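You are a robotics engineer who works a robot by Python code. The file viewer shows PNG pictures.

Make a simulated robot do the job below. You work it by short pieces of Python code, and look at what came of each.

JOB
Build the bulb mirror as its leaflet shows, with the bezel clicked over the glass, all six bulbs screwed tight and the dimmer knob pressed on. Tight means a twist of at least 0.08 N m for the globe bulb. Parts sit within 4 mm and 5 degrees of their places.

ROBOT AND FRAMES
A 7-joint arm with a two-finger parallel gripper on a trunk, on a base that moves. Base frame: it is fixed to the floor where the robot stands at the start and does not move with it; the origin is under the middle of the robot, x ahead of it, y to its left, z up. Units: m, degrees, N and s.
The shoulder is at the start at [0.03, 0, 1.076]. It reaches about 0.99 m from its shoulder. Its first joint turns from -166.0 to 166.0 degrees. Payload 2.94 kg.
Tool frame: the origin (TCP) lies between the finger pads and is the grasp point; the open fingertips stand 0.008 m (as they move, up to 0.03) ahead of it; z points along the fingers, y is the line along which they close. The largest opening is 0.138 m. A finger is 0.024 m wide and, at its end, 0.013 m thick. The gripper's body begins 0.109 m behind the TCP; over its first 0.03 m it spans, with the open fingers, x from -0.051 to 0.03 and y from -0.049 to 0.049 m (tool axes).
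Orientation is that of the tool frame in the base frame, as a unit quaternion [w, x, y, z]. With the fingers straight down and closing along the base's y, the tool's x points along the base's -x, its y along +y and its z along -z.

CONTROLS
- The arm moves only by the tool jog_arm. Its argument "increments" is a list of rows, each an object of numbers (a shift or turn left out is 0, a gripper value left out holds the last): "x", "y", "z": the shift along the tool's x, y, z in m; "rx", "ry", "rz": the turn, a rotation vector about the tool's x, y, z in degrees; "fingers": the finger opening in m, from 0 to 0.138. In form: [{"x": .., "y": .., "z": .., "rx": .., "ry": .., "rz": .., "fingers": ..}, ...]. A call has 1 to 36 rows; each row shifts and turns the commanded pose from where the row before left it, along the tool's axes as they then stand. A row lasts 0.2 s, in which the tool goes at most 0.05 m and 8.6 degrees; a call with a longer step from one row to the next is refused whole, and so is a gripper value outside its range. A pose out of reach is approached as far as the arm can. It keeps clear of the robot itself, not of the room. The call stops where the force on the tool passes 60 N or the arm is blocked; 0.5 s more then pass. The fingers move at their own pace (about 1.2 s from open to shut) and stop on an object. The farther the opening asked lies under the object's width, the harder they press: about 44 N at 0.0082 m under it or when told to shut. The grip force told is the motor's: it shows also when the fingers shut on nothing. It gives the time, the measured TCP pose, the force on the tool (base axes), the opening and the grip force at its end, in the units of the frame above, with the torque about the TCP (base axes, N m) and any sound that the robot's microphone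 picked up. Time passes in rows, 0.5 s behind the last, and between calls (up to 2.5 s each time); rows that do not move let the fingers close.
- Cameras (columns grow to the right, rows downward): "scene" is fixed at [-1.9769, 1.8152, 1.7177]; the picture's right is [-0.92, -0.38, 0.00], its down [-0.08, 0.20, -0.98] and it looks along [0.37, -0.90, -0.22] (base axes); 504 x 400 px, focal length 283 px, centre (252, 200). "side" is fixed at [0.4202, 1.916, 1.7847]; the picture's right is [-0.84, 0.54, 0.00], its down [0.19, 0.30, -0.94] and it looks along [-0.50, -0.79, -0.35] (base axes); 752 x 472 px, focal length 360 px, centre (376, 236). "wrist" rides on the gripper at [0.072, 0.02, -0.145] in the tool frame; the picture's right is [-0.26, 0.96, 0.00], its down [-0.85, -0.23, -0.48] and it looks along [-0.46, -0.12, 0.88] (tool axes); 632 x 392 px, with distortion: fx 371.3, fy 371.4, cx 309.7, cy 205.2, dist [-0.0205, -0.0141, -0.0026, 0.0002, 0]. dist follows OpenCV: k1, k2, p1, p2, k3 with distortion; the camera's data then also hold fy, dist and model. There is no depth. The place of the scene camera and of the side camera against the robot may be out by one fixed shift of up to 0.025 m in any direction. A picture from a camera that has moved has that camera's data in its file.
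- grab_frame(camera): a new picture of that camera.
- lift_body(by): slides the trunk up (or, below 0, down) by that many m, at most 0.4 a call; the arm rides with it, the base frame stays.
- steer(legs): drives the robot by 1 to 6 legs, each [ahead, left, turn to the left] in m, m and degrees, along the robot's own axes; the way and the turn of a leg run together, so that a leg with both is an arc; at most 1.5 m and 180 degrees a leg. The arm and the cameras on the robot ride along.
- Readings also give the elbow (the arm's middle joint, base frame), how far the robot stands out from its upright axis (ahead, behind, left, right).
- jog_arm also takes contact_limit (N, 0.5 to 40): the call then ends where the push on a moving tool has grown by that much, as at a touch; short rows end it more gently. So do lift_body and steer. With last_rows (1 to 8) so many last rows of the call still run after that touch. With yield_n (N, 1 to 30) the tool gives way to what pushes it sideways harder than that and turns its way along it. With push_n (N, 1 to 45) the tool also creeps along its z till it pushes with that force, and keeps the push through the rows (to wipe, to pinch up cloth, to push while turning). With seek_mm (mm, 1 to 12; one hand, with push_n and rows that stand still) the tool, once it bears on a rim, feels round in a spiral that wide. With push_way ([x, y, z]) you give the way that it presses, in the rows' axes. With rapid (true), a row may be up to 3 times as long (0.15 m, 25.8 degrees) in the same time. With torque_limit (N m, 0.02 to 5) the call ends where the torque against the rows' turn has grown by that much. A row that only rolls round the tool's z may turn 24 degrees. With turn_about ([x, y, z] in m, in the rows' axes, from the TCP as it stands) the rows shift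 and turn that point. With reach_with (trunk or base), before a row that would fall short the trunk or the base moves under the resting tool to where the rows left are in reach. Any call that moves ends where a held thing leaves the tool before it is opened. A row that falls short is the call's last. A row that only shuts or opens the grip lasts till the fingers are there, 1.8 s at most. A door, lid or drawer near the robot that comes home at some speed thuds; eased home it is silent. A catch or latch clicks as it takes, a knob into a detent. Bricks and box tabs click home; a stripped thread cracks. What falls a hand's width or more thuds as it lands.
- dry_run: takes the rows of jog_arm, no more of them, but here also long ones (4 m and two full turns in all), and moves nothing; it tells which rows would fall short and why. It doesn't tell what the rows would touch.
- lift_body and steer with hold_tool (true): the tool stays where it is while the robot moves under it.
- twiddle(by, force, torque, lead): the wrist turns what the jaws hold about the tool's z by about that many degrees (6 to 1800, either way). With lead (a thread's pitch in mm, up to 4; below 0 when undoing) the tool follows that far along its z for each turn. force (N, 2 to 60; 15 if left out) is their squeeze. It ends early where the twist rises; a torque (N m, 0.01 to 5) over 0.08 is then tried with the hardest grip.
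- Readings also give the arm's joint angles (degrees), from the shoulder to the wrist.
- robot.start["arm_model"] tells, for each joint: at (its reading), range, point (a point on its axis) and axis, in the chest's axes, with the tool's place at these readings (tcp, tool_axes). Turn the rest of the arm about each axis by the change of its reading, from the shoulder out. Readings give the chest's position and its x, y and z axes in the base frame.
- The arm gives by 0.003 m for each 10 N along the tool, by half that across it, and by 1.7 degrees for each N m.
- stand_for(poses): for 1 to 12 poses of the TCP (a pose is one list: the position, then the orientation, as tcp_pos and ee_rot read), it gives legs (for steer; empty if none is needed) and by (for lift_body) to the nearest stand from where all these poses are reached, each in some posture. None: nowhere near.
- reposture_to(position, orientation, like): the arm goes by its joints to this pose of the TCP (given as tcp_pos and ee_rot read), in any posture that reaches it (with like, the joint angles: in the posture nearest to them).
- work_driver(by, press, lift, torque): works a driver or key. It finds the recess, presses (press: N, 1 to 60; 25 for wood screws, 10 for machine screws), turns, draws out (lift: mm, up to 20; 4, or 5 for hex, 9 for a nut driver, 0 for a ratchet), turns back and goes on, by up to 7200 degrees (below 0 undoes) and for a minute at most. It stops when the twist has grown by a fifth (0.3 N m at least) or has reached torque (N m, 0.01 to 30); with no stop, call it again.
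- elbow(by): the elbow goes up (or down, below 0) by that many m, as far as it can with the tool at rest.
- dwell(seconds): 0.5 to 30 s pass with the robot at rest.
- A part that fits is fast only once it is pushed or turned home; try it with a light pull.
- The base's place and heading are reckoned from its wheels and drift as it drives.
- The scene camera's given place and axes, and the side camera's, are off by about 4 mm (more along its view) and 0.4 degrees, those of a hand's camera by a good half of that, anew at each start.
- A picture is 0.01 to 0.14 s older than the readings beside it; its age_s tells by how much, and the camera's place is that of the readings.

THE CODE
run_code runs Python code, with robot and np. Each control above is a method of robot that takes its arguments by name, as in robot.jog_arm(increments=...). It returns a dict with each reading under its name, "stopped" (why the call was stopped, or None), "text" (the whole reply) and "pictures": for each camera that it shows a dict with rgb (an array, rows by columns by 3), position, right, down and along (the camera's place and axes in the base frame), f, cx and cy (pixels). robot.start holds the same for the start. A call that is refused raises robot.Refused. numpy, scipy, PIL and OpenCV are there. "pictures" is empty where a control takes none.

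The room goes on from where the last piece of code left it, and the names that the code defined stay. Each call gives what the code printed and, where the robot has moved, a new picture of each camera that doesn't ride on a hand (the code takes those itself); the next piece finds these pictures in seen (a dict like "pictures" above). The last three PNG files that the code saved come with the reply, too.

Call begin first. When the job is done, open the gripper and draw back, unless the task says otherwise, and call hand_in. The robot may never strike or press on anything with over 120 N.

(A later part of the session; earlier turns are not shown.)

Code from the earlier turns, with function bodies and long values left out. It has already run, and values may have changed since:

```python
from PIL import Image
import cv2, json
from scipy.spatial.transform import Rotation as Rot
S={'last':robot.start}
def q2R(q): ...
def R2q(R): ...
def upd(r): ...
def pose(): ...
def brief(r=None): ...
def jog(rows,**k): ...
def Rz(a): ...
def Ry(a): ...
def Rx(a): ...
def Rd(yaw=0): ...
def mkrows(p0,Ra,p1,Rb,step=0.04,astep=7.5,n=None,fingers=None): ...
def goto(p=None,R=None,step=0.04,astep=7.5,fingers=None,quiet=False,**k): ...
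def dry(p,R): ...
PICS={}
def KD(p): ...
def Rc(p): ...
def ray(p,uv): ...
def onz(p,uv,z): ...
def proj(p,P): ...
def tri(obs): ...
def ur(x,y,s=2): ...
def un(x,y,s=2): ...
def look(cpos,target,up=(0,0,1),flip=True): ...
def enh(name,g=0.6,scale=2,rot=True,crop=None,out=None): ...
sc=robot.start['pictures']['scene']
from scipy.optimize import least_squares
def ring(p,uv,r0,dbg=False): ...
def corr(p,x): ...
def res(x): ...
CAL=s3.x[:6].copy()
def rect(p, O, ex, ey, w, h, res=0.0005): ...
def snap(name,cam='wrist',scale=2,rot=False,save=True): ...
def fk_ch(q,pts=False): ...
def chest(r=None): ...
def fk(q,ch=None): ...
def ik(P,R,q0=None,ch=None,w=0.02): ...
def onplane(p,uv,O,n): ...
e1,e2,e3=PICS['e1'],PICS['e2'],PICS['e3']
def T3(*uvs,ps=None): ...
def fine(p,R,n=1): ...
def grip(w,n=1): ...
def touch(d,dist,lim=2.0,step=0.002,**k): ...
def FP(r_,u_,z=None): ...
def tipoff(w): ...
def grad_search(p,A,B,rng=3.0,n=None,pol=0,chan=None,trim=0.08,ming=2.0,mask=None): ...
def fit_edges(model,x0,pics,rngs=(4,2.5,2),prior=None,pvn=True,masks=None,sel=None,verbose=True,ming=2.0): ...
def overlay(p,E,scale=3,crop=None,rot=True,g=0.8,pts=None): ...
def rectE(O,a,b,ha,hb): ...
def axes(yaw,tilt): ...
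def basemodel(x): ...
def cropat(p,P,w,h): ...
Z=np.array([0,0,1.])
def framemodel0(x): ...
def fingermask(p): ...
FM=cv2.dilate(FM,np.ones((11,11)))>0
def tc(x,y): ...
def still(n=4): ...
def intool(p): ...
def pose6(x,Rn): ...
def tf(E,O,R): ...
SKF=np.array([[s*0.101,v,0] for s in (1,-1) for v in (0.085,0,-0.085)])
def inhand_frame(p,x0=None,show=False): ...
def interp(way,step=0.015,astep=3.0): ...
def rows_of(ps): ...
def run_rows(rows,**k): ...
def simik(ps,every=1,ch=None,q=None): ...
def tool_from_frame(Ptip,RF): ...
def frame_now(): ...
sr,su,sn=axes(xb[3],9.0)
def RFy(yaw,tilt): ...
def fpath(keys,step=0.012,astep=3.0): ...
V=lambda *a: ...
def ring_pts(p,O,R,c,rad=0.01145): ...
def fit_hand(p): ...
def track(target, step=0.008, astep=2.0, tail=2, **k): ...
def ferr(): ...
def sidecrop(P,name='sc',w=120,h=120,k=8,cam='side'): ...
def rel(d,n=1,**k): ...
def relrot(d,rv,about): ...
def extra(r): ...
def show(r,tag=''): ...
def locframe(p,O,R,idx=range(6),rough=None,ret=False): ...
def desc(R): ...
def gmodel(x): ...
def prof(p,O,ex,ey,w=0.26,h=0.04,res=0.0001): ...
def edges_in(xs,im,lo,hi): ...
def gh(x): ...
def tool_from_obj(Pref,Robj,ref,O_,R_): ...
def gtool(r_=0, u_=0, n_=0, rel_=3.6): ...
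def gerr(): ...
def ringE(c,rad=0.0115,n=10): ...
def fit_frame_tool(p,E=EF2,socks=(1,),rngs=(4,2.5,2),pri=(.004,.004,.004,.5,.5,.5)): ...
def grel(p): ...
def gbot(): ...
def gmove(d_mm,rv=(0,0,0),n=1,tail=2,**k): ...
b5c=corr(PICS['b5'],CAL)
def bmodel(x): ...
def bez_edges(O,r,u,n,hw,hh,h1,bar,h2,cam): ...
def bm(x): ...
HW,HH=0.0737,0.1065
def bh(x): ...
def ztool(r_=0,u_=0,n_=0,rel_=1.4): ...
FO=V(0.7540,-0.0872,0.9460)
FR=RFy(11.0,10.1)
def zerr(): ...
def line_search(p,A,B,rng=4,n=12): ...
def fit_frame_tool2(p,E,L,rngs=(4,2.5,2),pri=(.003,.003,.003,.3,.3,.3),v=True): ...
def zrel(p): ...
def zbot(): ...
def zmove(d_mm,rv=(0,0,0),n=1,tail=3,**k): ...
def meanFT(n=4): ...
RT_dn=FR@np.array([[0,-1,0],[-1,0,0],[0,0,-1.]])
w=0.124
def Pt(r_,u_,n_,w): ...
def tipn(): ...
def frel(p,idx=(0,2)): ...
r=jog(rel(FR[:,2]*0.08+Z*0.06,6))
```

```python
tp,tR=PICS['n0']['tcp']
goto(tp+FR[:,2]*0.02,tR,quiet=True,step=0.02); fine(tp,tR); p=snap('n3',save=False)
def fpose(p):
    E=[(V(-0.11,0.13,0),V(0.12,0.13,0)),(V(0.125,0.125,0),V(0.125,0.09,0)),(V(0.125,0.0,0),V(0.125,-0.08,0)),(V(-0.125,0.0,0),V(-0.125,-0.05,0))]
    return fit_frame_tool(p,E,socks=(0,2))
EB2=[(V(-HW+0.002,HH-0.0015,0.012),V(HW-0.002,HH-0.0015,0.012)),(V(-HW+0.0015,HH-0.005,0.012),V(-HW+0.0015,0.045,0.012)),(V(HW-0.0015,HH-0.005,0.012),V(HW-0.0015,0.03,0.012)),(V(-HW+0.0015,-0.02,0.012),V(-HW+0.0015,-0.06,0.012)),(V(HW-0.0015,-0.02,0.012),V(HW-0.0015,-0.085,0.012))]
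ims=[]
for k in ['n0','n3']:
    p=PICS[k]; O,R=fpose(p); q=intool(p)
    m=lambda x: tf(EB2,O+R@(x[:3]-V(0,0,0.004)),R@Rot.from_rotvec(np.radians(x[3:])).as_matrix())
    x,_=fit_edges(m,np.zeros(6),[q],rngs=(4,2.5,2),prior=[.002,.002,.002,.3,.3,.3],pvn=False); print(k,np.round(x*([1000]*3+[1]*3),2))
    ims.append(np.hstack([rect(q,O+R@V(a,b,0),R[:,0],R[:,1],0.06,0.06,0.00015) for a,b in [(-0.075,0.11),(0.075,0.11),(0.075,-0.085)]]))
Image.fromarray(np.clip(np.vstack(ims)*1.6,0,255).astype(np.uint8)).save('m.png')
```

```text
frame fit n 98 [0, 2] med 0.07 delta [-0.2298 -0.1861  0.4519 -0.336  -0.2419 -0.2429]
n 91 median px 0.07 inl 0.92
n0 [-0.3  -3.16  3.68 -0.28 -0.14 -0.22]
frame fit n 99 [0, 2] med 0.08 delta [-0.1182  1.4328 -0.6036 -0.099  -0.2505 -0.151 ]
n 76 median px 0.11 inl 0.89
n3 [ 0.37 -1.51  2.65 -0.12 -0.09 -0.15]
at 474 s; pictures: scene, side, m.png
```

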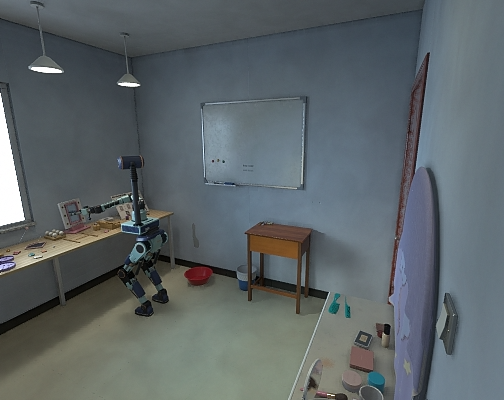

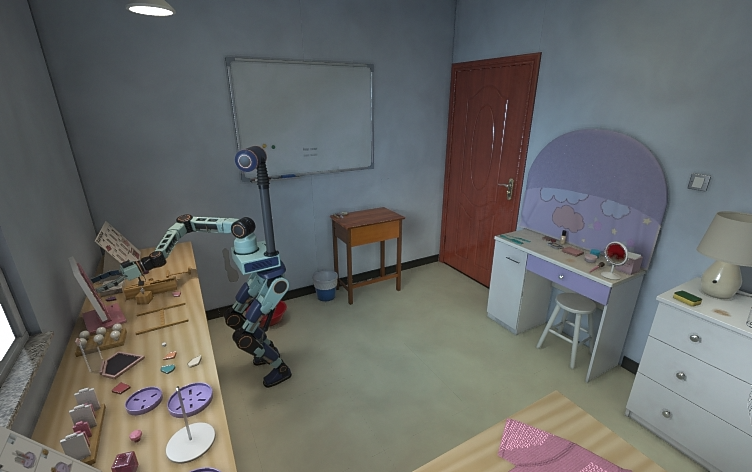

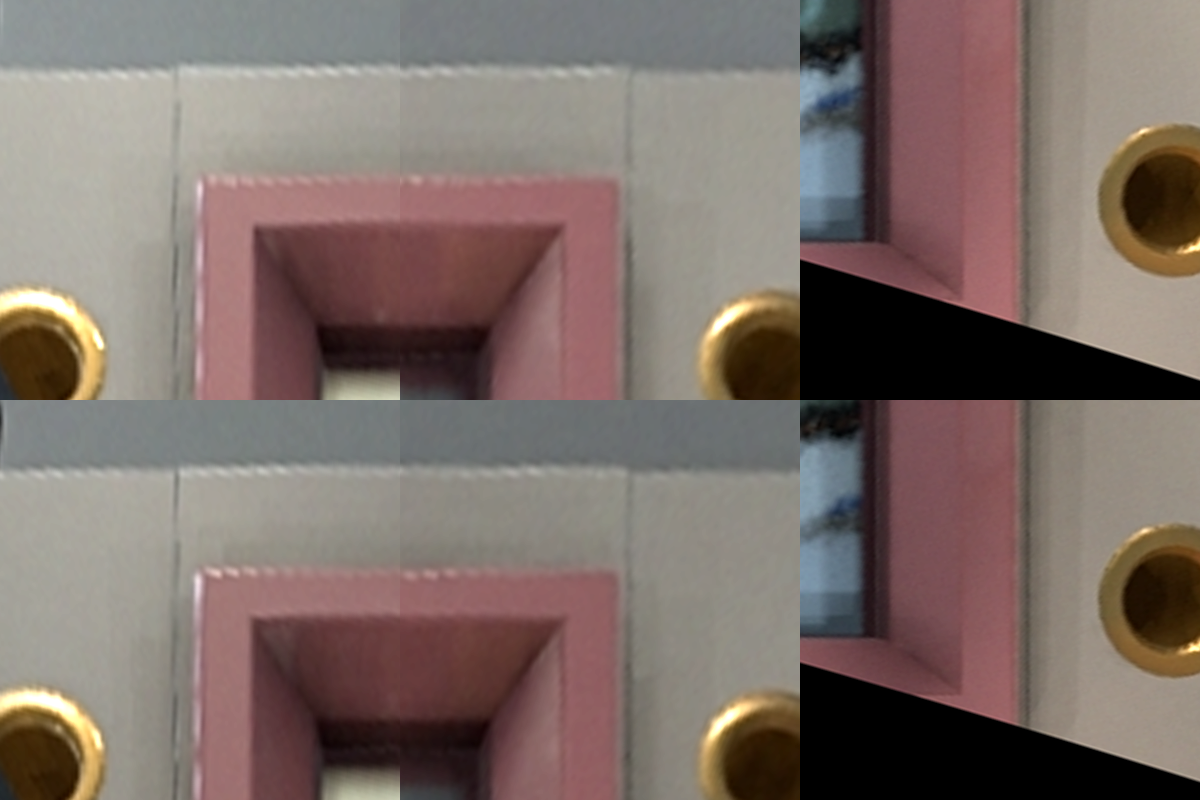

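```python
r=jog(rel(FR[:,2]*0.06+Z*0.03,4)); p,R=pose()
r=goto([0.58,-0.13,1.10],R)
Pn=V(0.45,-0.15,1.10); Rn=Rd(0)
q,e,_=ik(Pn,Rn,[0,10,0,100,0,70,0]); print(q,e)
r=goto([0.53,-0.14,1.10],RFy(8,40)@np.array([[0,-1,0],[-1,0,0],[0,0,-1.]]))
r=upd(robot.reposture_to(position=list(Pn),orientation=R2q(Rn),like=[float(a) for a in q])); brief(r)
r=upd(robot.steer(legs=[[0.03,0.30,0]])); show(r); print(r['robot x, y, heading'])
print('sill',[tri([(PICS['f0'],ur(*a)),(PICS['f1'],ur(*b))]) for a,b in [((297,303),(447,283)),((297,321),(447,302)),((329,308),(464,297))]])
```

```text
t 476.1 pos [0.5811, -0.1303, 1.1012] q [0.636, -0.075, 0.765, 0.063] F [0.3, 0.0, -0.8] T [0.0, -0.02, 0.02] w 0.1236 gf 0.0 stop None
    joint angles: [65.6, 69.9, 96.1, 137.1, 24.1, -59.1, -83.8]
    joints allow a turn about the tool's z of: [300.0, -160.0]
    stops so far: 1
[-4.7013 11.0346  2.5477 92.9195 -0.4984 76.0429  7.859 ] 0.001260087391483401
t 477.5 pos [0.5286, -0.1402, 1.0998] q [0.425, -0.063, 0.902, 0.03] F [0.5, 0.8, 0.4] T [-0.01, 0.02, -0.03] w 0.1236 gf 0.1 stop None
    joint angles: [72.1, 50.4, 109.9, 127.0, 85.0, -53.8, -109.0]
    joints allow a turn about the tool's z of: [300.0, -60.0]
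    stops so far: 1
t 481.8 pos [0.4489, -0.1503, 1.1002] q [0.0, 0.001, 1.0, 0.0] F [-0.4, 0.1, -1.3] T [-0.01, 0.03, 0.03] w 0.1236 gf 0.1 stop None
    joint angles: [-2.7, 11.0, 4.8, 92.8, -0.9, 76.2, 8.3]
    stops so far: 1
 pos [0.474, 0.1424, 1.1008] q [0.0, 0.002, 1.0, 0.0] F [-1.0, 0.2, 0.4] T [-0.01, 0.0, -0.02] w 0.1236 gf 0.0
[-0.0051, 0.0851, 0.2]
sill [(array([0.8554, 0.2101, 0.919 ]), [array([-0.1,  0.9]), array([ 0.1, -0.7])]), (array([0.8586, 0.2161, 0.9007]), [array([0. , 0.1]), array([-0.,  0.])]), (array([0.8477, 0.1772, 0.9159]), [array([ 0. , -1.3]), array([-0.2,  1.2])])]
at 485 s; pictures: scene, side
```

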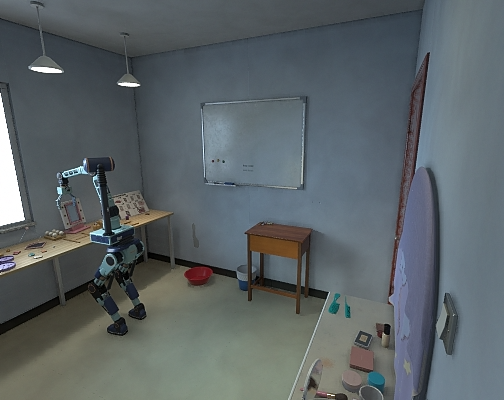

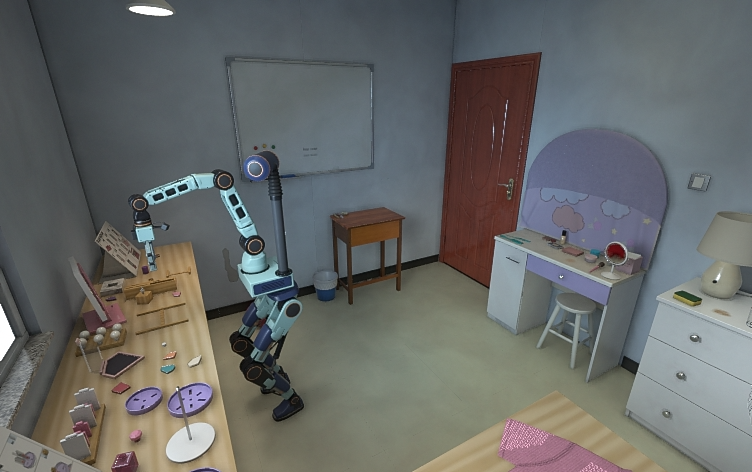

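```python
b4c=corr(PICS['b4'],CAL)
for dy in (-0.17,-0.1):
    O=V(0,-0.406+dy,0)
    print(dy,'box',onplane(b5c,ur(290,138),O,(0,1,0))+[0.038,0,0],'thigh',onplane(b5c,ur(208,650),O,(0,1,0))+[0.038,0,0],onplane(b5c,ur(70,520),O,(0,1,0))+[0.038,0,0])
print('box front',tri([(b4c,ur(205,229)),(b5c,ur(290,138))]))
print('knee',tri([(PICS['h0'],ur(565,660)),(PICS['h2'],ur(783,648))]))
sidecrop([0.1,0.085,0.6],w=180,h=200,k=5)
for P in [[0.671,0.110,0.825],[0.735,0.165,0.825],[0.795,0.16,0.825],[0.79,0.10,0.825]]:
    print(robot.stand_for(poses=[P+R2q(Rd(0))])['text'])
```

```text
-0.17 box [ 0.2344 -0.576   0.8512] thigh [ 0.158  -0.576   0.5981] [ 0.1035 -0.576   0.674 ]
-0.1 box [ 0.2056 -0.506   0.8511] thigh [ 0.1128 -0.506   0.5438] [ 0.0467 -0.506   0.6359]
box front (array([ 0.0703, -0.2676,  0.848 ]), [array([0.8, 1.6]), array([-0.7, -1.5])])
knee (array([ 0.1805, -0.3944,  0.4941]), [array([ 3.8, -2.9]), array([1.2, 4.9])])
legs: [[0.075, 0.0, 0.0]]
by: 0.0
legs: [[0.15, 0.0, 0.0]]
by: 0.0
legs: [[0.15, 0.075, 0.0]]
by: 0.0
legs: [[0.15, 0.0, 0.0]]
by: 0.0
at 485 s; pictures: scene, side, sc.png
```

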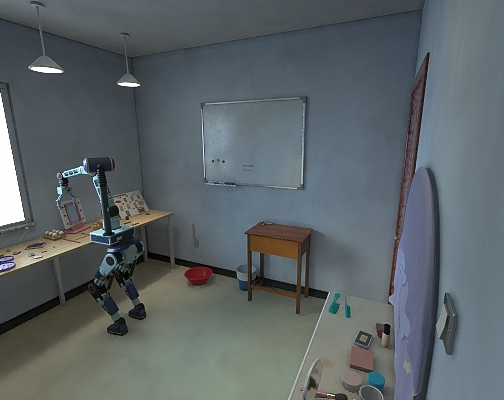

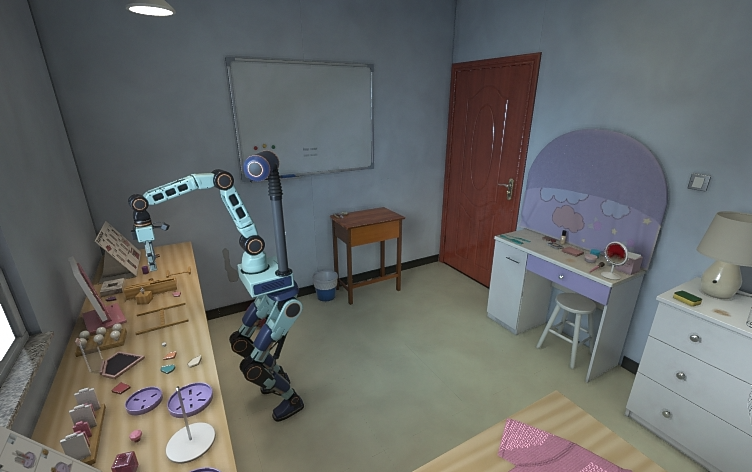

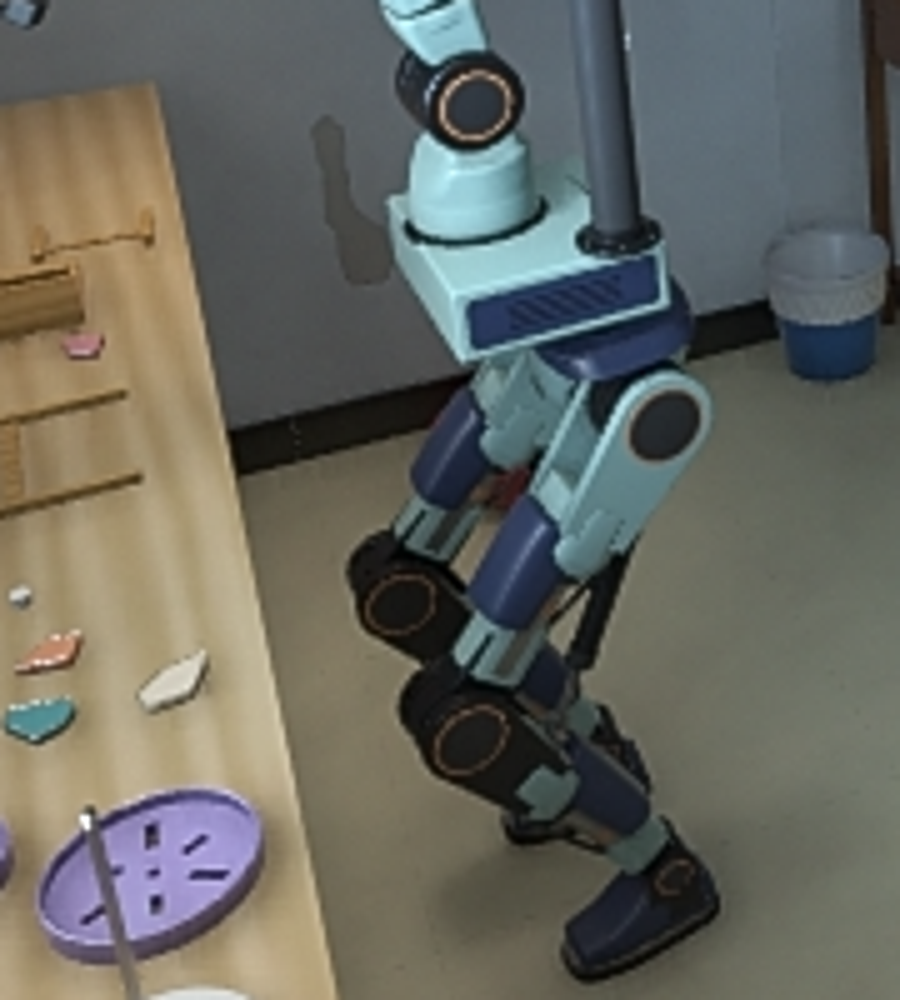

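```python
print('leg',onz(sc,(62,303),0.0))
goto([0.42,0.12,1.08],Rd(0),quiet=True)
for d in (0.05,0.045):
    r=upd(robot.steer(legs=[[d,0.0,0]])); show(r); print(r['robot x, y, heading'])
    if r['stopped']: break
```

```text
leg [0.9042 0.1044 0.    ]
 pos [0.4711, 0.1212, 1.0791] q [0.0, 0.002, 1.0, 0.001] F [0.2, 0.0, -0.3] T [0.01, -0.01, 0.03] w 0.1236 gf 0.0
[0.0454, 0.0856, 0.3]
 pos [0.5158, 0.1215, 1.0795] q [0.0, 0.002, 1.0, 0.001] F [0.6, 0.1, 0.3] T [0.04, -0.01, 0.01] w 0.1236 gf 0.0
[0.0944, 0.0859, 0.4]
at 488 s; pictures: scene, side
```

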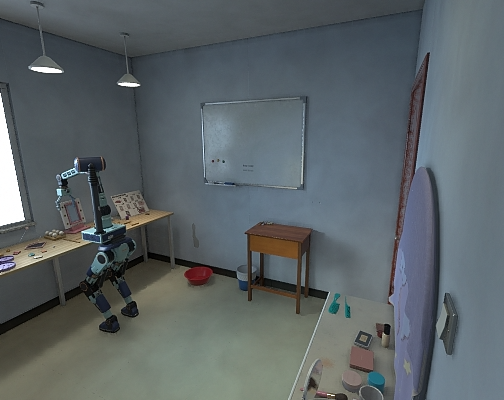

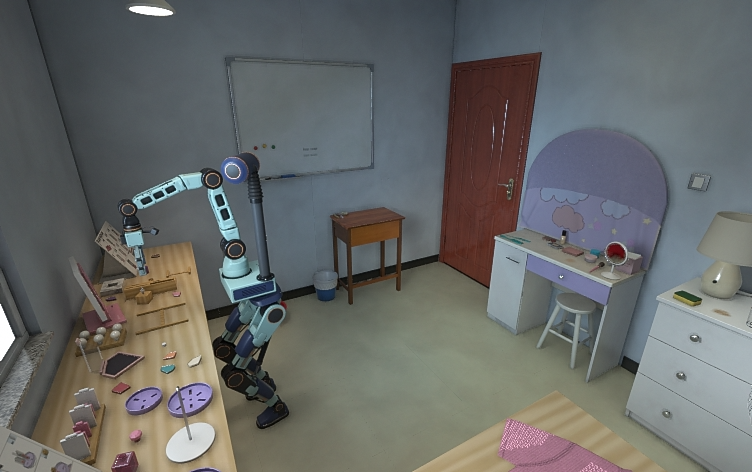

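```python
grip(0.138)
P,R=look([0.42,-0.08,1.10],FO-su*0.02,up=(0,0,1)); r=goto(P,R,quiet=True); print(r['joint angles']); p=snap('o0',save=False); enh('o0',0.8)
BC=V(0.735,0.135,0.80)
for i,(c,u) in enumerate([([0.52,0.13,1.02],(0,0,1)),([0.64,0.15,1.08],(1,0,0)),([0.58,0.28,1.02],(0,0,1))]):
    P,R=look(c,BC,up=u); r=goto(P,R,quiet=True); print(P,r['joint angles'],np.round(pose()[0]-P,4)); snap('u%d'%i,save=False)
enh('u0',0.8); enh('u2',0.8)
```

```text
[12.4, -0.2, -17.7, 127.9, 36.1, 26.3, -72.4]
[0.6315 0.1339 0.9018] [-15.8, 23.6, -12.1, 113.1, 6.7, 27.9, -16.4] [ 0.0015 -0.0019 -0.0006]
[0.6894 0.1431 0.9253] [-12.4, 47.1, -11.6, 66.3, 6.4, 77.8, -13.2] [0.0019 0.0004 0.0008]
[0.6618 0.2053 0.901 ] [-40.7, 36.0, -30.0, 97.3, 5.6, 42.5, 41.4] [ 0.0004 -0.0001 -0.0015]
at 496 s; pictures: scene, side, o0.png, u0.png, u2.png
```

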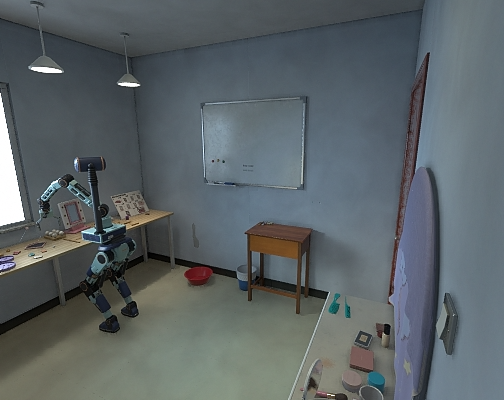

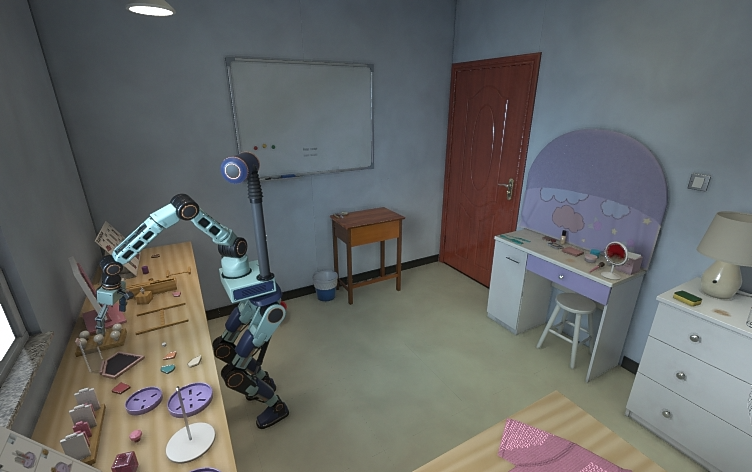

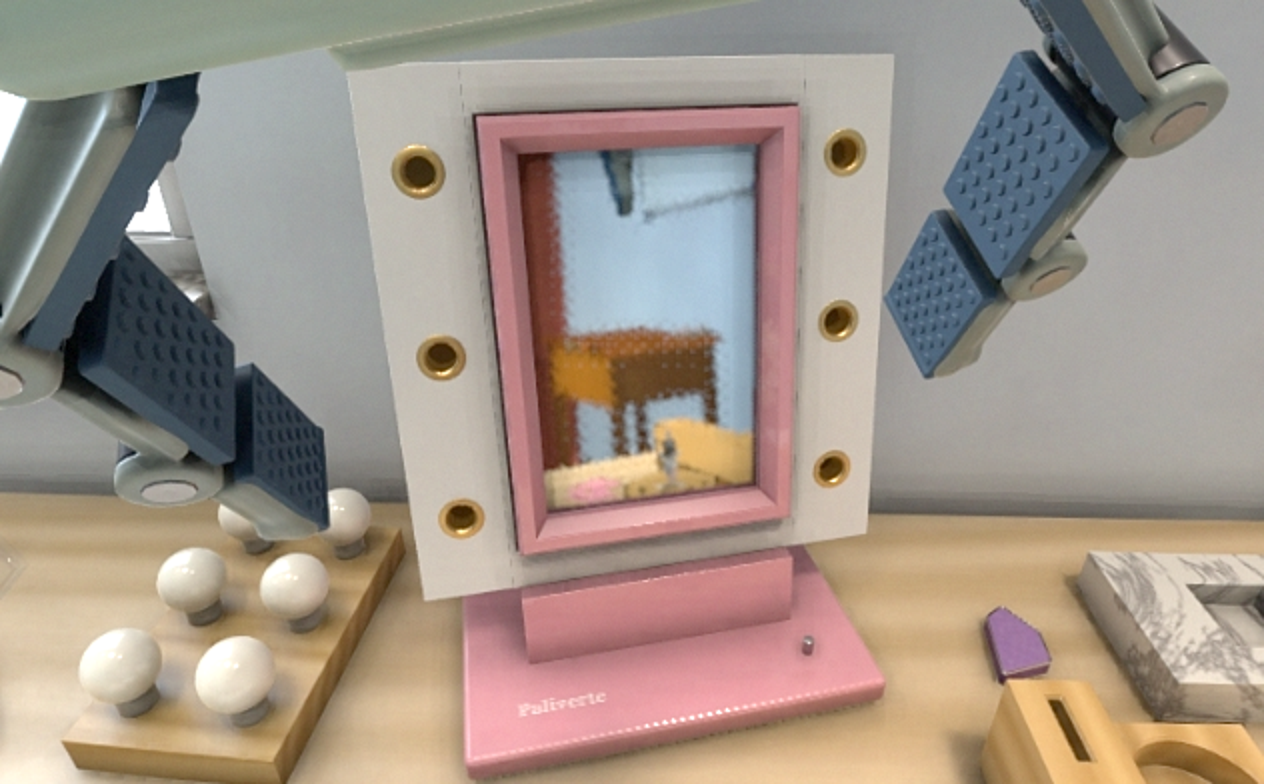

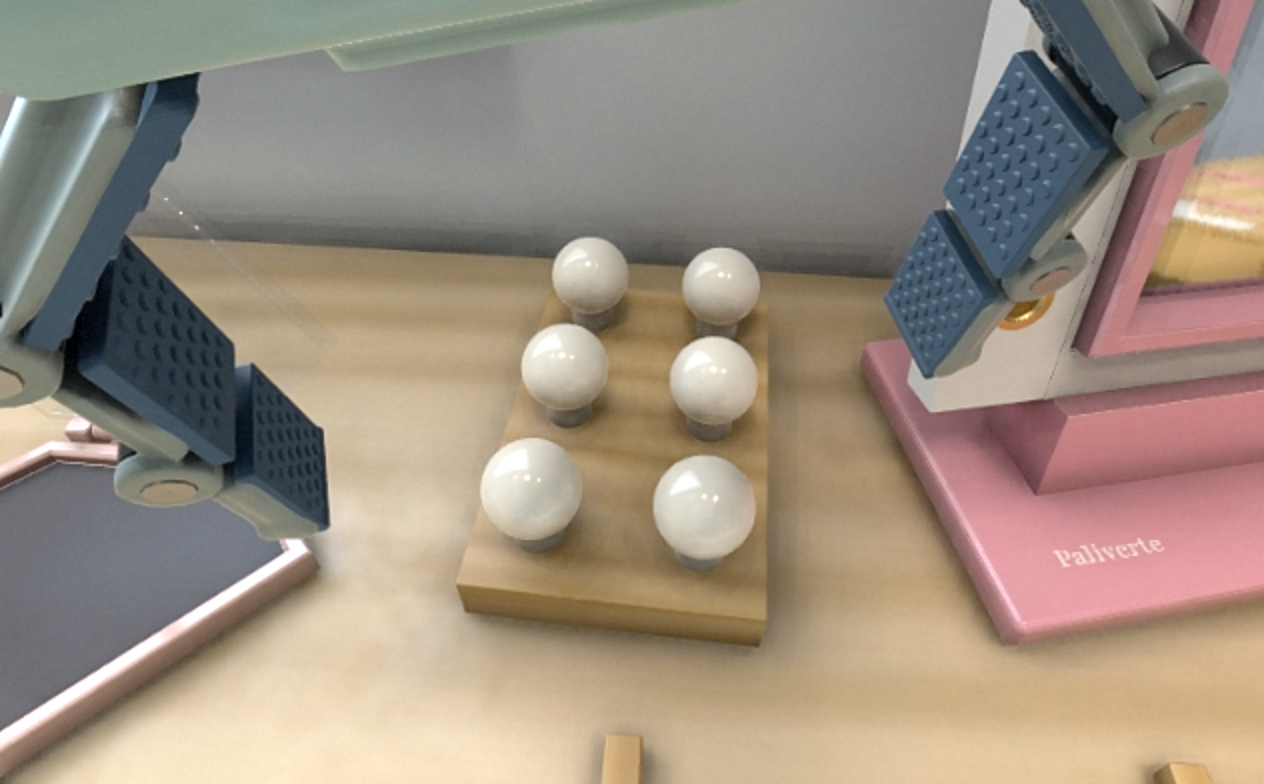

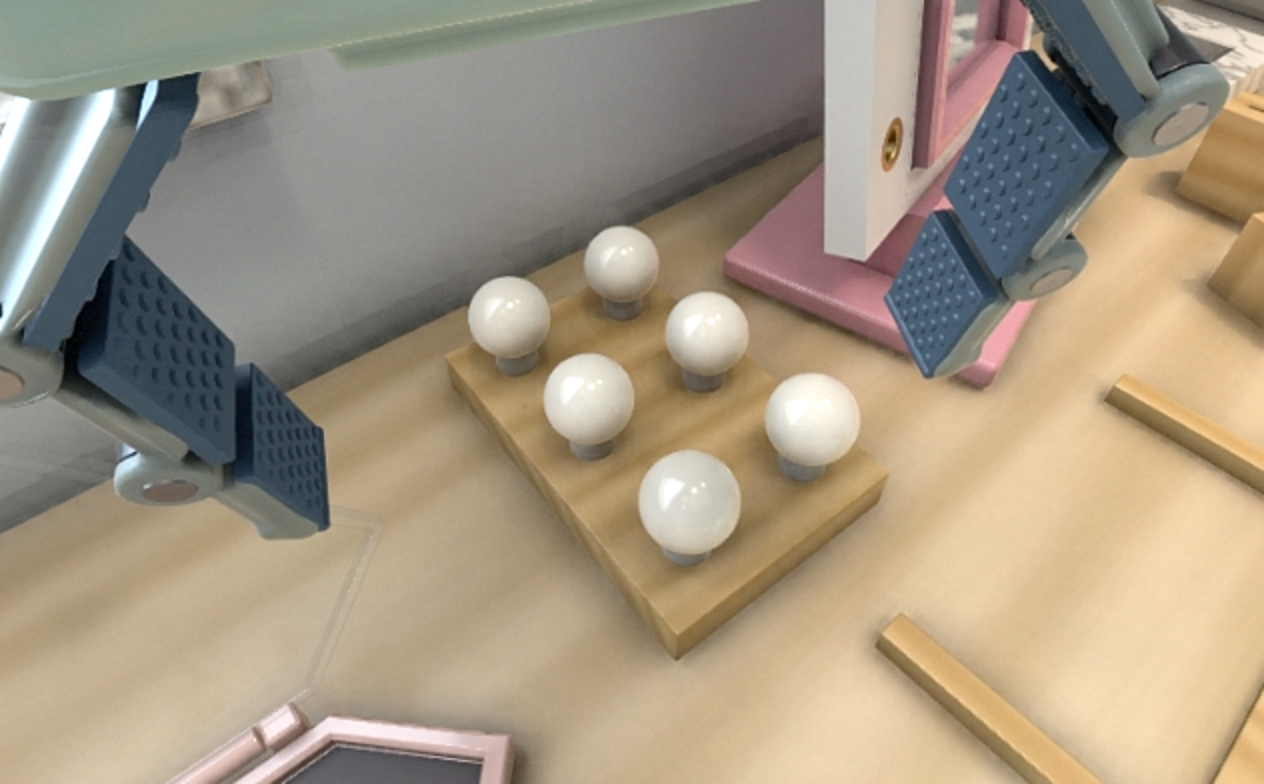

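```python
q=intool(PICS['h4'])
for nm,u,zz in [('body',(503,512),-0.109),('body',(727,457),-0.109),('body',(770,598),-0.109),('body',(535,665),-0.109),('cam',(570,445),-0.14),('cam',(645,432),-0.14),('cam',(648,472),-0.14),('cam',(578,488),-0.14)]:
    print(nm,np.round(onz(q,ur(*u),2*0.0114-zz),3))
o0=PICS['o0']; rough=np.array(ur(845,152))-proj(o0,FO+FR@SKF[0])[0]; print(rough)
O,R,n,e=locframe(o0,FO,FR,rough=rough); O,R,n,e=locframe(o0,O,R); print(O,desc(R),n,e); FO=O; FR=RFy(desc(R)[0],10.1)
def sphere_pts(p,C,rad,n=40):
    d=C-p['position']; L=np.linalg.norm(d); d/=L; a=np.cross(d,Z if abs(d[2])<0.95 else V(1,0,0)); a/=np.linalg.norm(a); b=np.cross(d,a)
    th=np.linspace(0,2*np.pi,n,endpoint=False); rr=rad*np.sqrt(1-(rad/L)**2)
    return C-d*rad*rad/L+rr*(np.outer(np.cos(th),a)+np.outer(np.sin(th),b))
def fit_sphere(ps,C0,rad0=0.018,fixr=False,rngs=(6,3,2),masks=None,pri=0.01):
    x=np.r_[C0,rad0]
    for rng in rngs:
        obs_=[]
        for i,p in enumerate(ps):
            Q=sphere_pts(p,x[:3],x[3]); pts=[]
            for A,B in zip(Q,np.roll(Q,-1,0)):
                for t,u,nn in grad_search(p,A,B,rng,n=1,trim=0.5,mask=None if masks is None else masks[i]): pts.append(u)
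            if pts:
                K,D=KD(p); xy=cv2.undistortPoints(np.array(pts)[:,None,:],K,D)[:,0]; d=np.c_[xy,np.ones(len(xy))]@Rc(p).T; obs_.append((p['position'],d/np.linalg.norm(d,axis=1)[:,None]))
        def f(x):
            rad=rad0 if fixr else x[3]
            return np.r_[np.concatenate([np.linalg.norm(np.cross(d,x[:3]-o),axis=1)-rad for o,d in obs_])/0.0002,(x[:3]-C0)/pri,(x[3]-rad0)/0.002]
        s=least_squares(f,x,x_scale=1e-3,loss='cauchy'); x=s.x
    return x,np.median(np.abs(s.fun[:-4]))*0.2
u0,u1,u2=[PICS['u%d'%i] for i in range(3)]
BUL={}
for nm,a,b in [('NL',(531,489),(690,502)),('NR',(705,507),(812,419)),('ML',(565,367),(589,399)),('MR',(713,380),(707,334)),('FL',(590,275),(509,317)),('FR',(721,286),(621,264))]:
    C,_=tri([(u0,ur(*a)),(u2,ur(*b))]); x,e=fit_sphere([u0,u1,u2],C,masks=[FM]*3); BUL[nm]=x[:3]; print(nm,C,x,round(e,2))
print('tray top',tri([(u0,ur(456,585)),(u2,ur(678,637))]),tri([(u0,ur(764,623)),(u2,ur(889,473))]))
print('lid',tri([(u0,ur(335,343)),(u2,ur(384,524))]))
print('organiser',tri([(e1,ur(1147,534)),(e2,ur(895,647))]),tri([(e1,ur(1256,537)),(e2,ur(990,712))]))
print('atomizer',tri([(e2,ur(596,700)),(e3,ur(1111,338))]))
```

```text
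body [-0.028  0.046  0.132]
body [-0.027 -0.045  0.132]
body [ 0.03  -0.043  0.132]
body [0.03  0.045 0.132]
cam [-0.062  0.014  0.163]
cam [-0.059 -0.02   0.163]
cam [-0.04  -0.016  0.163]
cam [-0.041  0.015  0.163]
[-5.3566  0.2089]
[ 0.7506 -0.0917  0.9467] [11.19 10.34  0.09] 6 0.14671014620972755
NL [0.6729 0.1686 0.8081] [0.673  0.1688 0.808  0.0174] 0.14
NR [0.6678 0.1082 0.8076] [0.6673 0.109  0.8079 0.0174] 0.14
ML [0.7332 0.1631 0.8077] [0.7299 0.1629 0.812  0.0171] 0.16
MR [0.7272 0.1035 0.8084] [0.7244 0.1038 0.8122 0.0171] 0.13
FL [0.7934 0.1577 0.8078] [0.7908 0.158  0.8087 0.0174] 0.3
FR [0.7882 0.0975 0.8074] [0.7839 0.0984 0.8117 0.0172] 0.15
tray top (array([0.6507, 0.1954, 0.7794]), [array([ 0.4, -1. ]), array([0.4, 1. ])]) (array([0.6404, 0.0868, 0.7802]), [array([ 0.1, -0.3]), array([0.1, 0.2])])
lid (array([0.727 , 0.2513, 0.8228]), [array([ 0.7, -1.8]), array([0.6, 2.3])])
organiser (array([ 0.6494, -0.2517,  0.8239]), [array([-0.1,  0.2]), array([ 0.1, -0.1])]) (array([ 0.6455, -0.2873,  0.8277]), [array([ 0.4, -1.1]), array([-0.9,  0.9])])
atomizer (array([ 0.5654, -0.1818,  0.8477]), [array([-0.3,  0.3]), array([-0.2, -0.2])])
at 496 s; pictures: none, as the robot has not moved
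```

```python
BUL=dict(NL=V(0.673,0.1688,0.808),NR=V(0.6675,0.1087,0.808),ML=V(0.733,0.1633,0.808),MR=V(0.7275,0.1035,0.808),FL=V(0.7932,0.158,0.808),FR=V(0.788,0.0977,0.808))
def boxpts(x0,x1,y0,y1,z0,z1,d=0.012):
    g=[np.linspace(a,b,max(2,int(np.ceil((b-a)/d))+1)) for a,b in [(x0,x1),(y0,y1),(z0,z1)]]
    return np.array(np.meshgrid(*g)).reshape(3,-1).T
def gcloud(w):
    t=tipoff(w); parts={}
    f=np.vstack([boxpts(-.012,.012,w/2,w/2+.013,t-.02,t),boxpts(-.014,.014,w/2,w/2+.019,t-.055,t-.02),boxpts(-.016,.016,w/2,w/2+.024,t-.075,t-.055)])
    l=np.vstack([boxpts(-.014,.014,yy-0.008,yy+0.01,zz,zz+0.001) for yy,zz in zip(np.linspace(w/2+.012,.04,6),np.linspace(t-.07,-.112,6))])
    f=np.vstack([f,l]); parts['fing']=np.vstack([f,f*[1,-1,1]])
    parts['body']=boxpts(-.051,.032,-.049,.049,-.18,-.109)
    parts['cam']=np.vstack([boxpts(.05,.098,-.008,.044,-.18,-.128)])
    th=np.linspace(0,2*np.pi,16,endpoint=False); parts['wrist']=np.vstack([np.c_[.047*np.cos(th),.047*np.sin(th),0*th+z] for z in np.arange(-.33,-.18,.02)])
    return parts
def dbox(P,c,R,h):
    q=np.abs((P-c)@R)-h; return np.linalg.norm(np.maximum(q,0),axis=1)+np.minimum(q.max(1),0)
INSOCK=[]; INTRAY=set(BUL)
def obst(P,skip=()):
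    d={}
    d['frame']=dbox(P,FO-FR[:,2]*0.01,FR,V(.125,.13,.01)); d['bezel']=dbox(P,FO,FR,V(.074,.107,.009))
    d['blk']=dbox(P,FO+FR@V(0,-.15,-.01),FR,V(.075,.02,.02))
    d['plate']=dbox(P,V(FO[0]-0.015,FO[1]-0.003,0.77),Rz(desc(FR)[0]),V(.075,.11,.0095))
    d['table']=P[:,2]-0.771; d['wall']=0.868+(P[:,1]-0.08)*0.055-P[:,0]
    d['sill']=dbox(P,V(0.90,0.67,0.91),np.eye(3),V(.052,.5,.012))
    d['tray']=dbox(P,V(0.7303,0.1335,0.77),Rz(-5.3),V(.085,.055,.01))
    for k in INTRAY: d['b'+k]=np.linalg.norm(P-BUL[k],axis=1)-0.0175
    for j in INSOCK: d['s%d'%j]=np.linalg.norm(P-(FO+FR@(SKF[j]+[0,0,0.028])),axis=1)-0.0175
    d['atom']=np.minimum(dbox(P,V(0.5654,-0.1818,0.805),np.eye(3),V(.003,.003,.043)),dbox(P,V(0.5654,-0.1818,0.795),np.eye(3),V(.011,.011,.04)))
    d['ablock']=dbox(P,V(0.5654,-0.1818,0.785),np.eye(3),V(.037,.037,.024))
    d['org']=np.minimum(dbox(P,V(0.525,-0.262,0.79),Rz(-3.3),V(.126,.019,.037)),dbox(P,V(0.523,-0.31,0.775),Rz(-3.3),V(.126,.045,.018)))
    d['lid']=dbox(P,V(0.755,0.35,0.84),np.eye(3),V(.05,.10,.09))
    return {k:v for k,v in d.items() if k not in skip}
def clear(ps,w,skip=(),top=4,held=None):
    best={}; G=gcloud(w)
    if held is not None: G['held']=held
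    for i,(P,R) in enumerate(ps):
        for part,c in G.items():
            for k,v in obst(P+c@R.T,skip).items():
                m=v.min()
                if m<best.get((part,k),(9,))[0]: best[(part,k)]=(m,i)
    o=sorted(best.items(),key=lambda a:a[1][0])[:top]; print('  clear:',[(a[0],a[1],round(b[0]*1000),b[1]) for a,b in o]); return o[0][1][0]
GZ=0.019
for k in BUL:
    for yaw in (-5,-95):
        print(k,yaw,end=''); clear([(BUL[k]+Z*GZ,Rd(yaw))],0.046,skip=('b'+k,))
p,R=pose(); Rp=Rd(-5.3); Pp=BUL['NL']+Z*GZ
way=[(p,R),(Pp+Z*0.08,Rp)]; grip(0.047); clear(interp(way,0.02,5),0.047)
goto(Pp+Z*0.08,Rp,quiet=True); goto(Pp+Z*0.035,Rp,quiet=True); fine(Pp+Z*0.03,Rp); show(S['last']); print(S['last']['joint angles'])
p=snap('v0',save=False); x,e=fit_sphere([p],BUL['NL'],0.0175,True,pri=0.003); print(x,e); tp,tR=pose(); print(tR.T@(x[:3]-tp))
Image.fromarray(overlay(p,[],2,pts=sphere_pts(p,BUL['NL'],0.0175,12))).save('v0.png')
```

```text
NL -5  clear: [('fing', 'bNR', 3, 0), ('fing', 'tray', 16, 0), ('fing', 'table', 25, 0), ('fing', 'bMR', 33, 0)]
NL -95  clear: [('fing', 'bML', 3, 0), ('fing', 'tray', 16, 0), ('cam', 'lid', 25, 0), ('fing', 'table', 25, 0)]
NR -5  clear: [('fing', 'bNL', 3, 0), ('fing', 'tray', 16, 0), ('fing', 'table', 25, 0), ('body', 'frame', 27, 0)]
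NR -95  clear: [('fing', 'bMR', 3, 0), ('fing', 'tray', 16, 0), ('fing', 'table', 25, 0), ('body', 'frame', 26, 0)]
ML -5  clear: [('fing', 'bMR', 3, 0), ('fing', 'tray', 16, 0), ('fing', 'table', 25, 0), ('fing', 'bNR', 33, 0)]
ML -95  clear: [('fing', 'bNL', 3, 0), ('fing', 'bFL', 3, 0), ('fing', 'tray', 16, 0), ('cam', 'lid', 25, 0)]
MR -5  clear: [('fing', 'bML', 3, 0), ('body', 'frame', 15, 0), ('fing', 'tray', 16, 0), ('fing', 'frame', 19, 0)]
MR -95  clear: [('fing', 'bNR', 3, 0), ('fing', 'bFR', 3, 0), ('body', 'frame', 13, 0), ('fing', 'tray', 16, 0)]
FL -5  clear: [('fing', 'bFR', 3, 0), ('body', 'sill', 14, 0), ('fing', 'tray', 16, 0), ('fing', 'table', 25, 0)]
FL -95  clear: [('fing', 'bML', 3, 0), ('fing', 'sill', 5, 0), ('body', 'sill', 14, 0), ('fing', 'tray', 16, 0)]
FR -5  clear: [('fing', 'bFL', 3, 0), ('body', 'frame', 15, 0), ('fing', 'tray', 16, 0), ('wrist', 'frame', 17, 0)]
FR -95  clear: [('fing', 'bMR', 3, 0), ('body', 'frame', 12, 0), ('fing', 'tray', 16, 0), ('wrist', 'frame', 17, 0)]
  clear: [('fing', 'lid', 13, 0), ('fing', 'bNL', 48, 1), ('fing', 'bNR', 55, 6), ('fing', 'bML', 69, 6)]
 pos [0.6742, 0.167, 0.8571] q [0.002, 0.046, 0.999, -0.001] F [0.6, 0.5, -0.6] T [-0.01, -0.01, -0.03] w 0.0468 gf 0.2
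[-18.1, 42.2, -14.9, 87.8, 12.6, 51.4, 4.9]
[0.6738 0.1699 0.807  0.0175] 0.0404252480894849
[0.0009 0.0029 0.0501]
at 500 s; pictures: scene, side, v0.png
```

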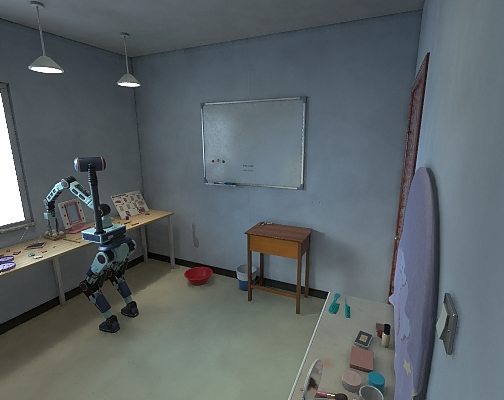

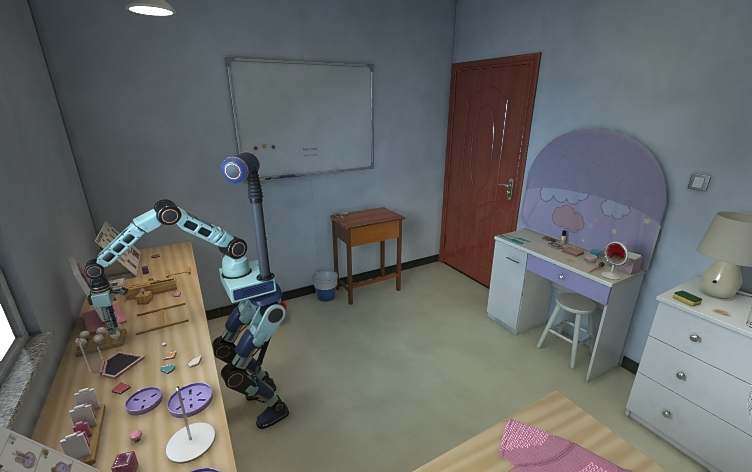

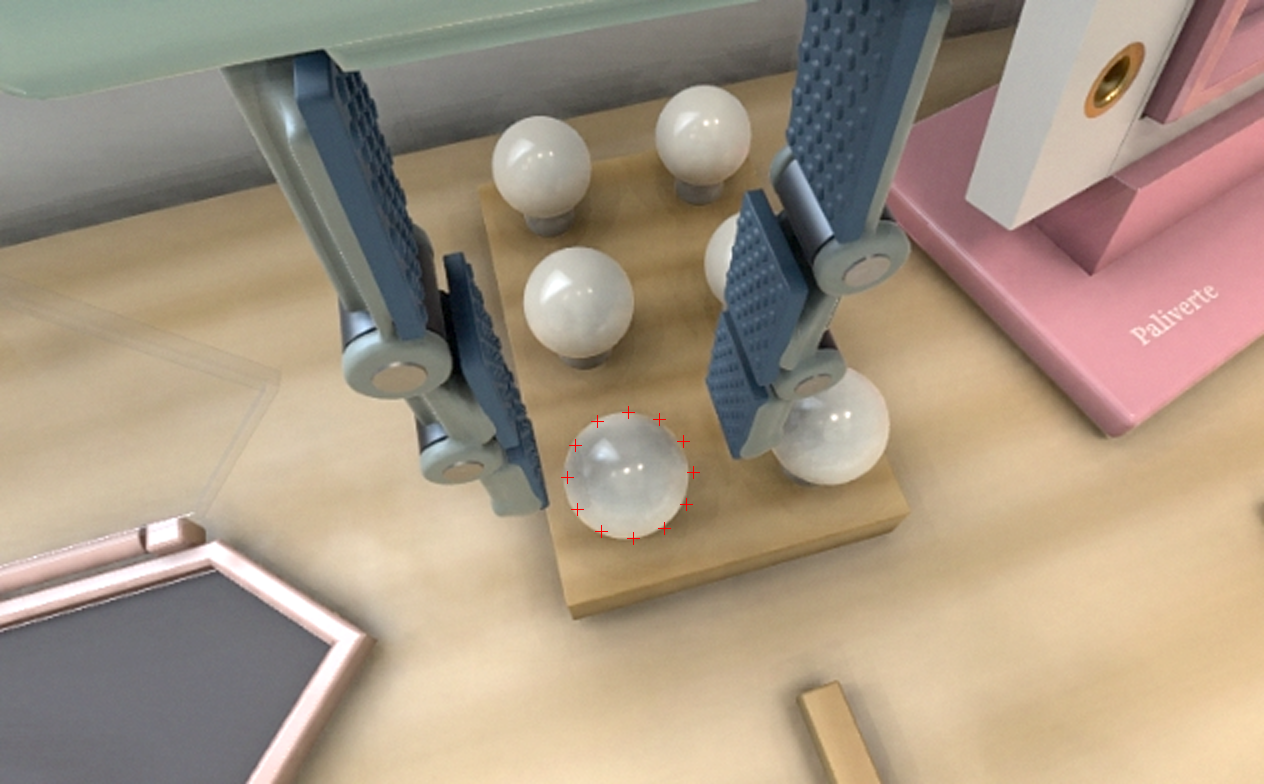

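```python
def globe_tool(p,C0,zs=0.0007,mask=None):
    q=intool(p); x,e=fit_sphere([q],np.array(C0,float),0.0175,True,pri=V(0.004,0.004,zs),masks=None if mask is None else [mask]); return x[:3],e
def center_on(C,Rp,dz,w,n=2,tol=0.0005):
    for i in range(n):
        p=snap('v1',save=False); tp,tR=pose(); g,e=globe_tool(p,tR.T@(C-tp))
        print('  globe in tool',np.round(g*1000,1),round(e,2))
        d=g-V(0,0,GZ+dz)
        if np.abs(d).max()<tol: break
        jog([dict(x=float(d[0]),y=float(d[1]),z=float(d[2])),{}])
grip(0.043)
center_on(BUL['NL'],Rp,0.026,0.043)
r=jog([{'z':0.026/10}]*10,contact_limit=2.0); show(r)
center_on(BUL['NL'],Rp,0.0,0.043)
r=jog([{'fingers':0.038},{},{'fingers':0.0315},{},{},{}]); show(r)
p=snap('v2',rot=True); print(globe_tool(p,V(0,0,GZ)))
```

```text
globe in tool [ 0.3  2.5 49.6] 0.05
  globe in tool [ 0.2  0.3 45.4] 0.07
 pos [0.6741, 0.1713, 0.8254] q [0.002, 0.047, 0.999, -0.001] F [-1.3, -0.3, -0.3] T [0.02, 0.02, -0.01] w 0.0426 gf 0.1
  globe in tool [ 0.6 -0.5 18.6] 0.03
  globe in tool [ 0.3 -0.9 18.6] 0.04
 pos [0.673, 0.1685, 0.8268] q [0.001, 0.046, 0.999, 0.0] F [0.07, -0.24, -0.11] T [0.01, 0.01, -0.01] w 0.0344 gf 7.7
(array([0.0002, 0.0001, 0.0194]), np.float64(0.05899355813915666))
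at 506 s; pictures: scene, side, v2.png
```

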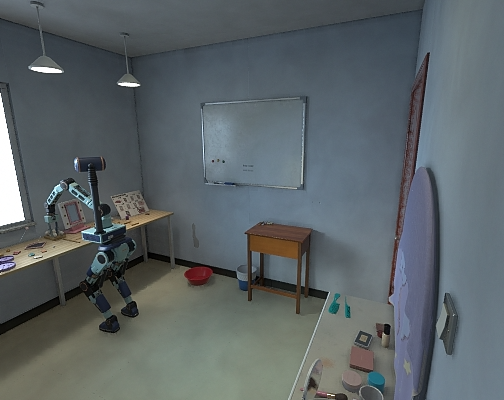

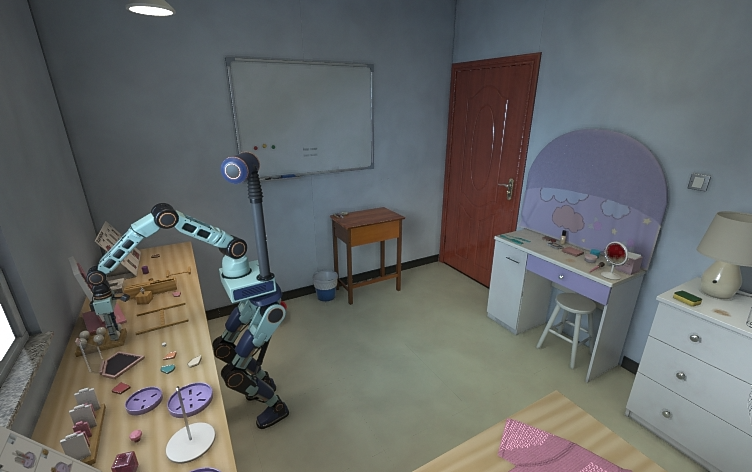

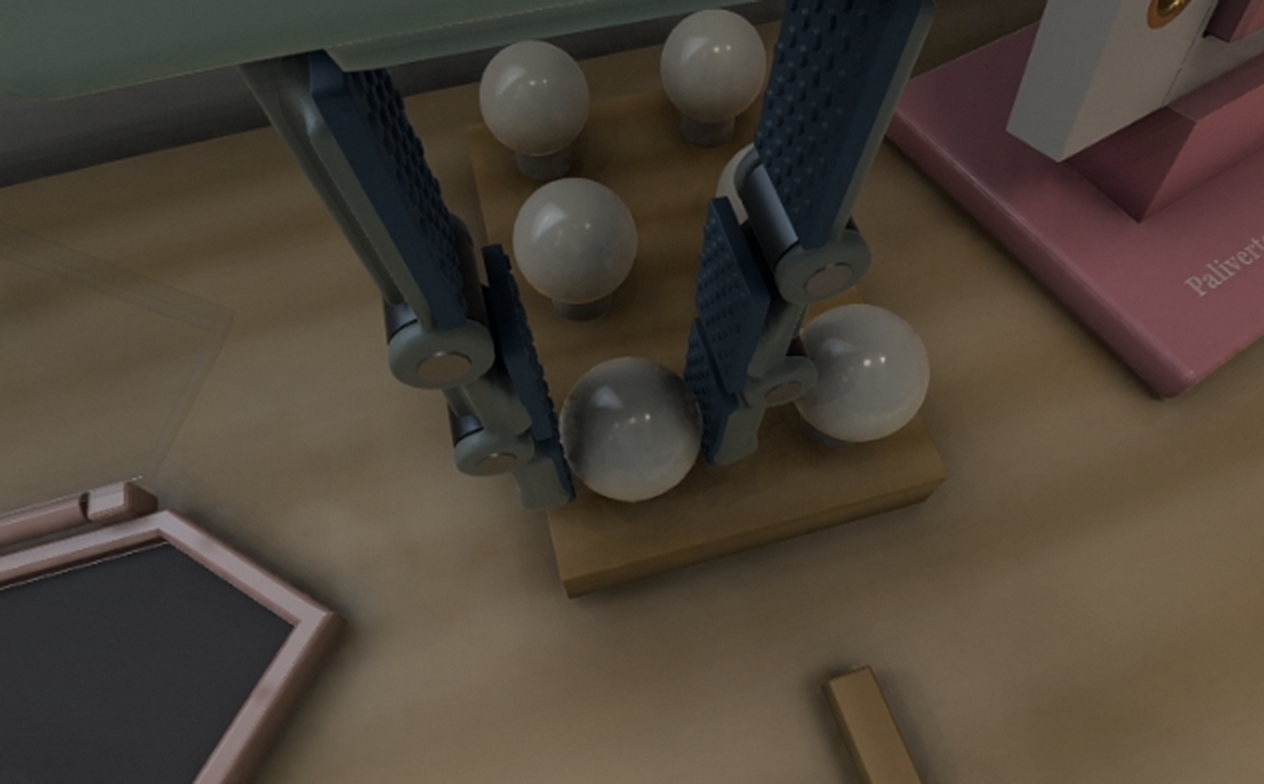

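```python
r=jog([{'fingers':0.028},{},{}]); show(r)
r=jog([{'z':-0.002}]*12,contact_limit=4.0); show(r)
r=jog([{'z':-0.01}]*3+[{}]*3); show(r)
p=snap('v3',save=False); print(globe_tool(p,V(0,0,GZ))); enh('v3',0.7,5,crop=(220,150,420,310))
INTRAY.discard('NL')
```

```text
pos [0.673, 0.1685, 0.8268] q [0.001, 0.046, 0.999, 0.0] F [-0.15, 0.05, -0.05] T [0.02, -0.01, -0.01] w 0.0334 gf 21.9
 pos [0.6721, 0.1682, 0.851] q [0.001, 0.046, 0.999, 0.0] F [0.7, 0.5, 0.5] T [-0.02, 0.01, 0.0] w 0.0334 gf 21.5
 pos [0.6719, 0.1684, 0.8815] q [0.002, 0.047, 0.999, -0.001] F [0.4, 0.18, -0.18] T [0.0, -0.02, 0.03] w 0.0334 gf 21.9
(array([-0.0001,  0.0001,  0.0201]), np.float64(0.09122545242231522))
at 511 s; pictures: scene, side, v3.png
```

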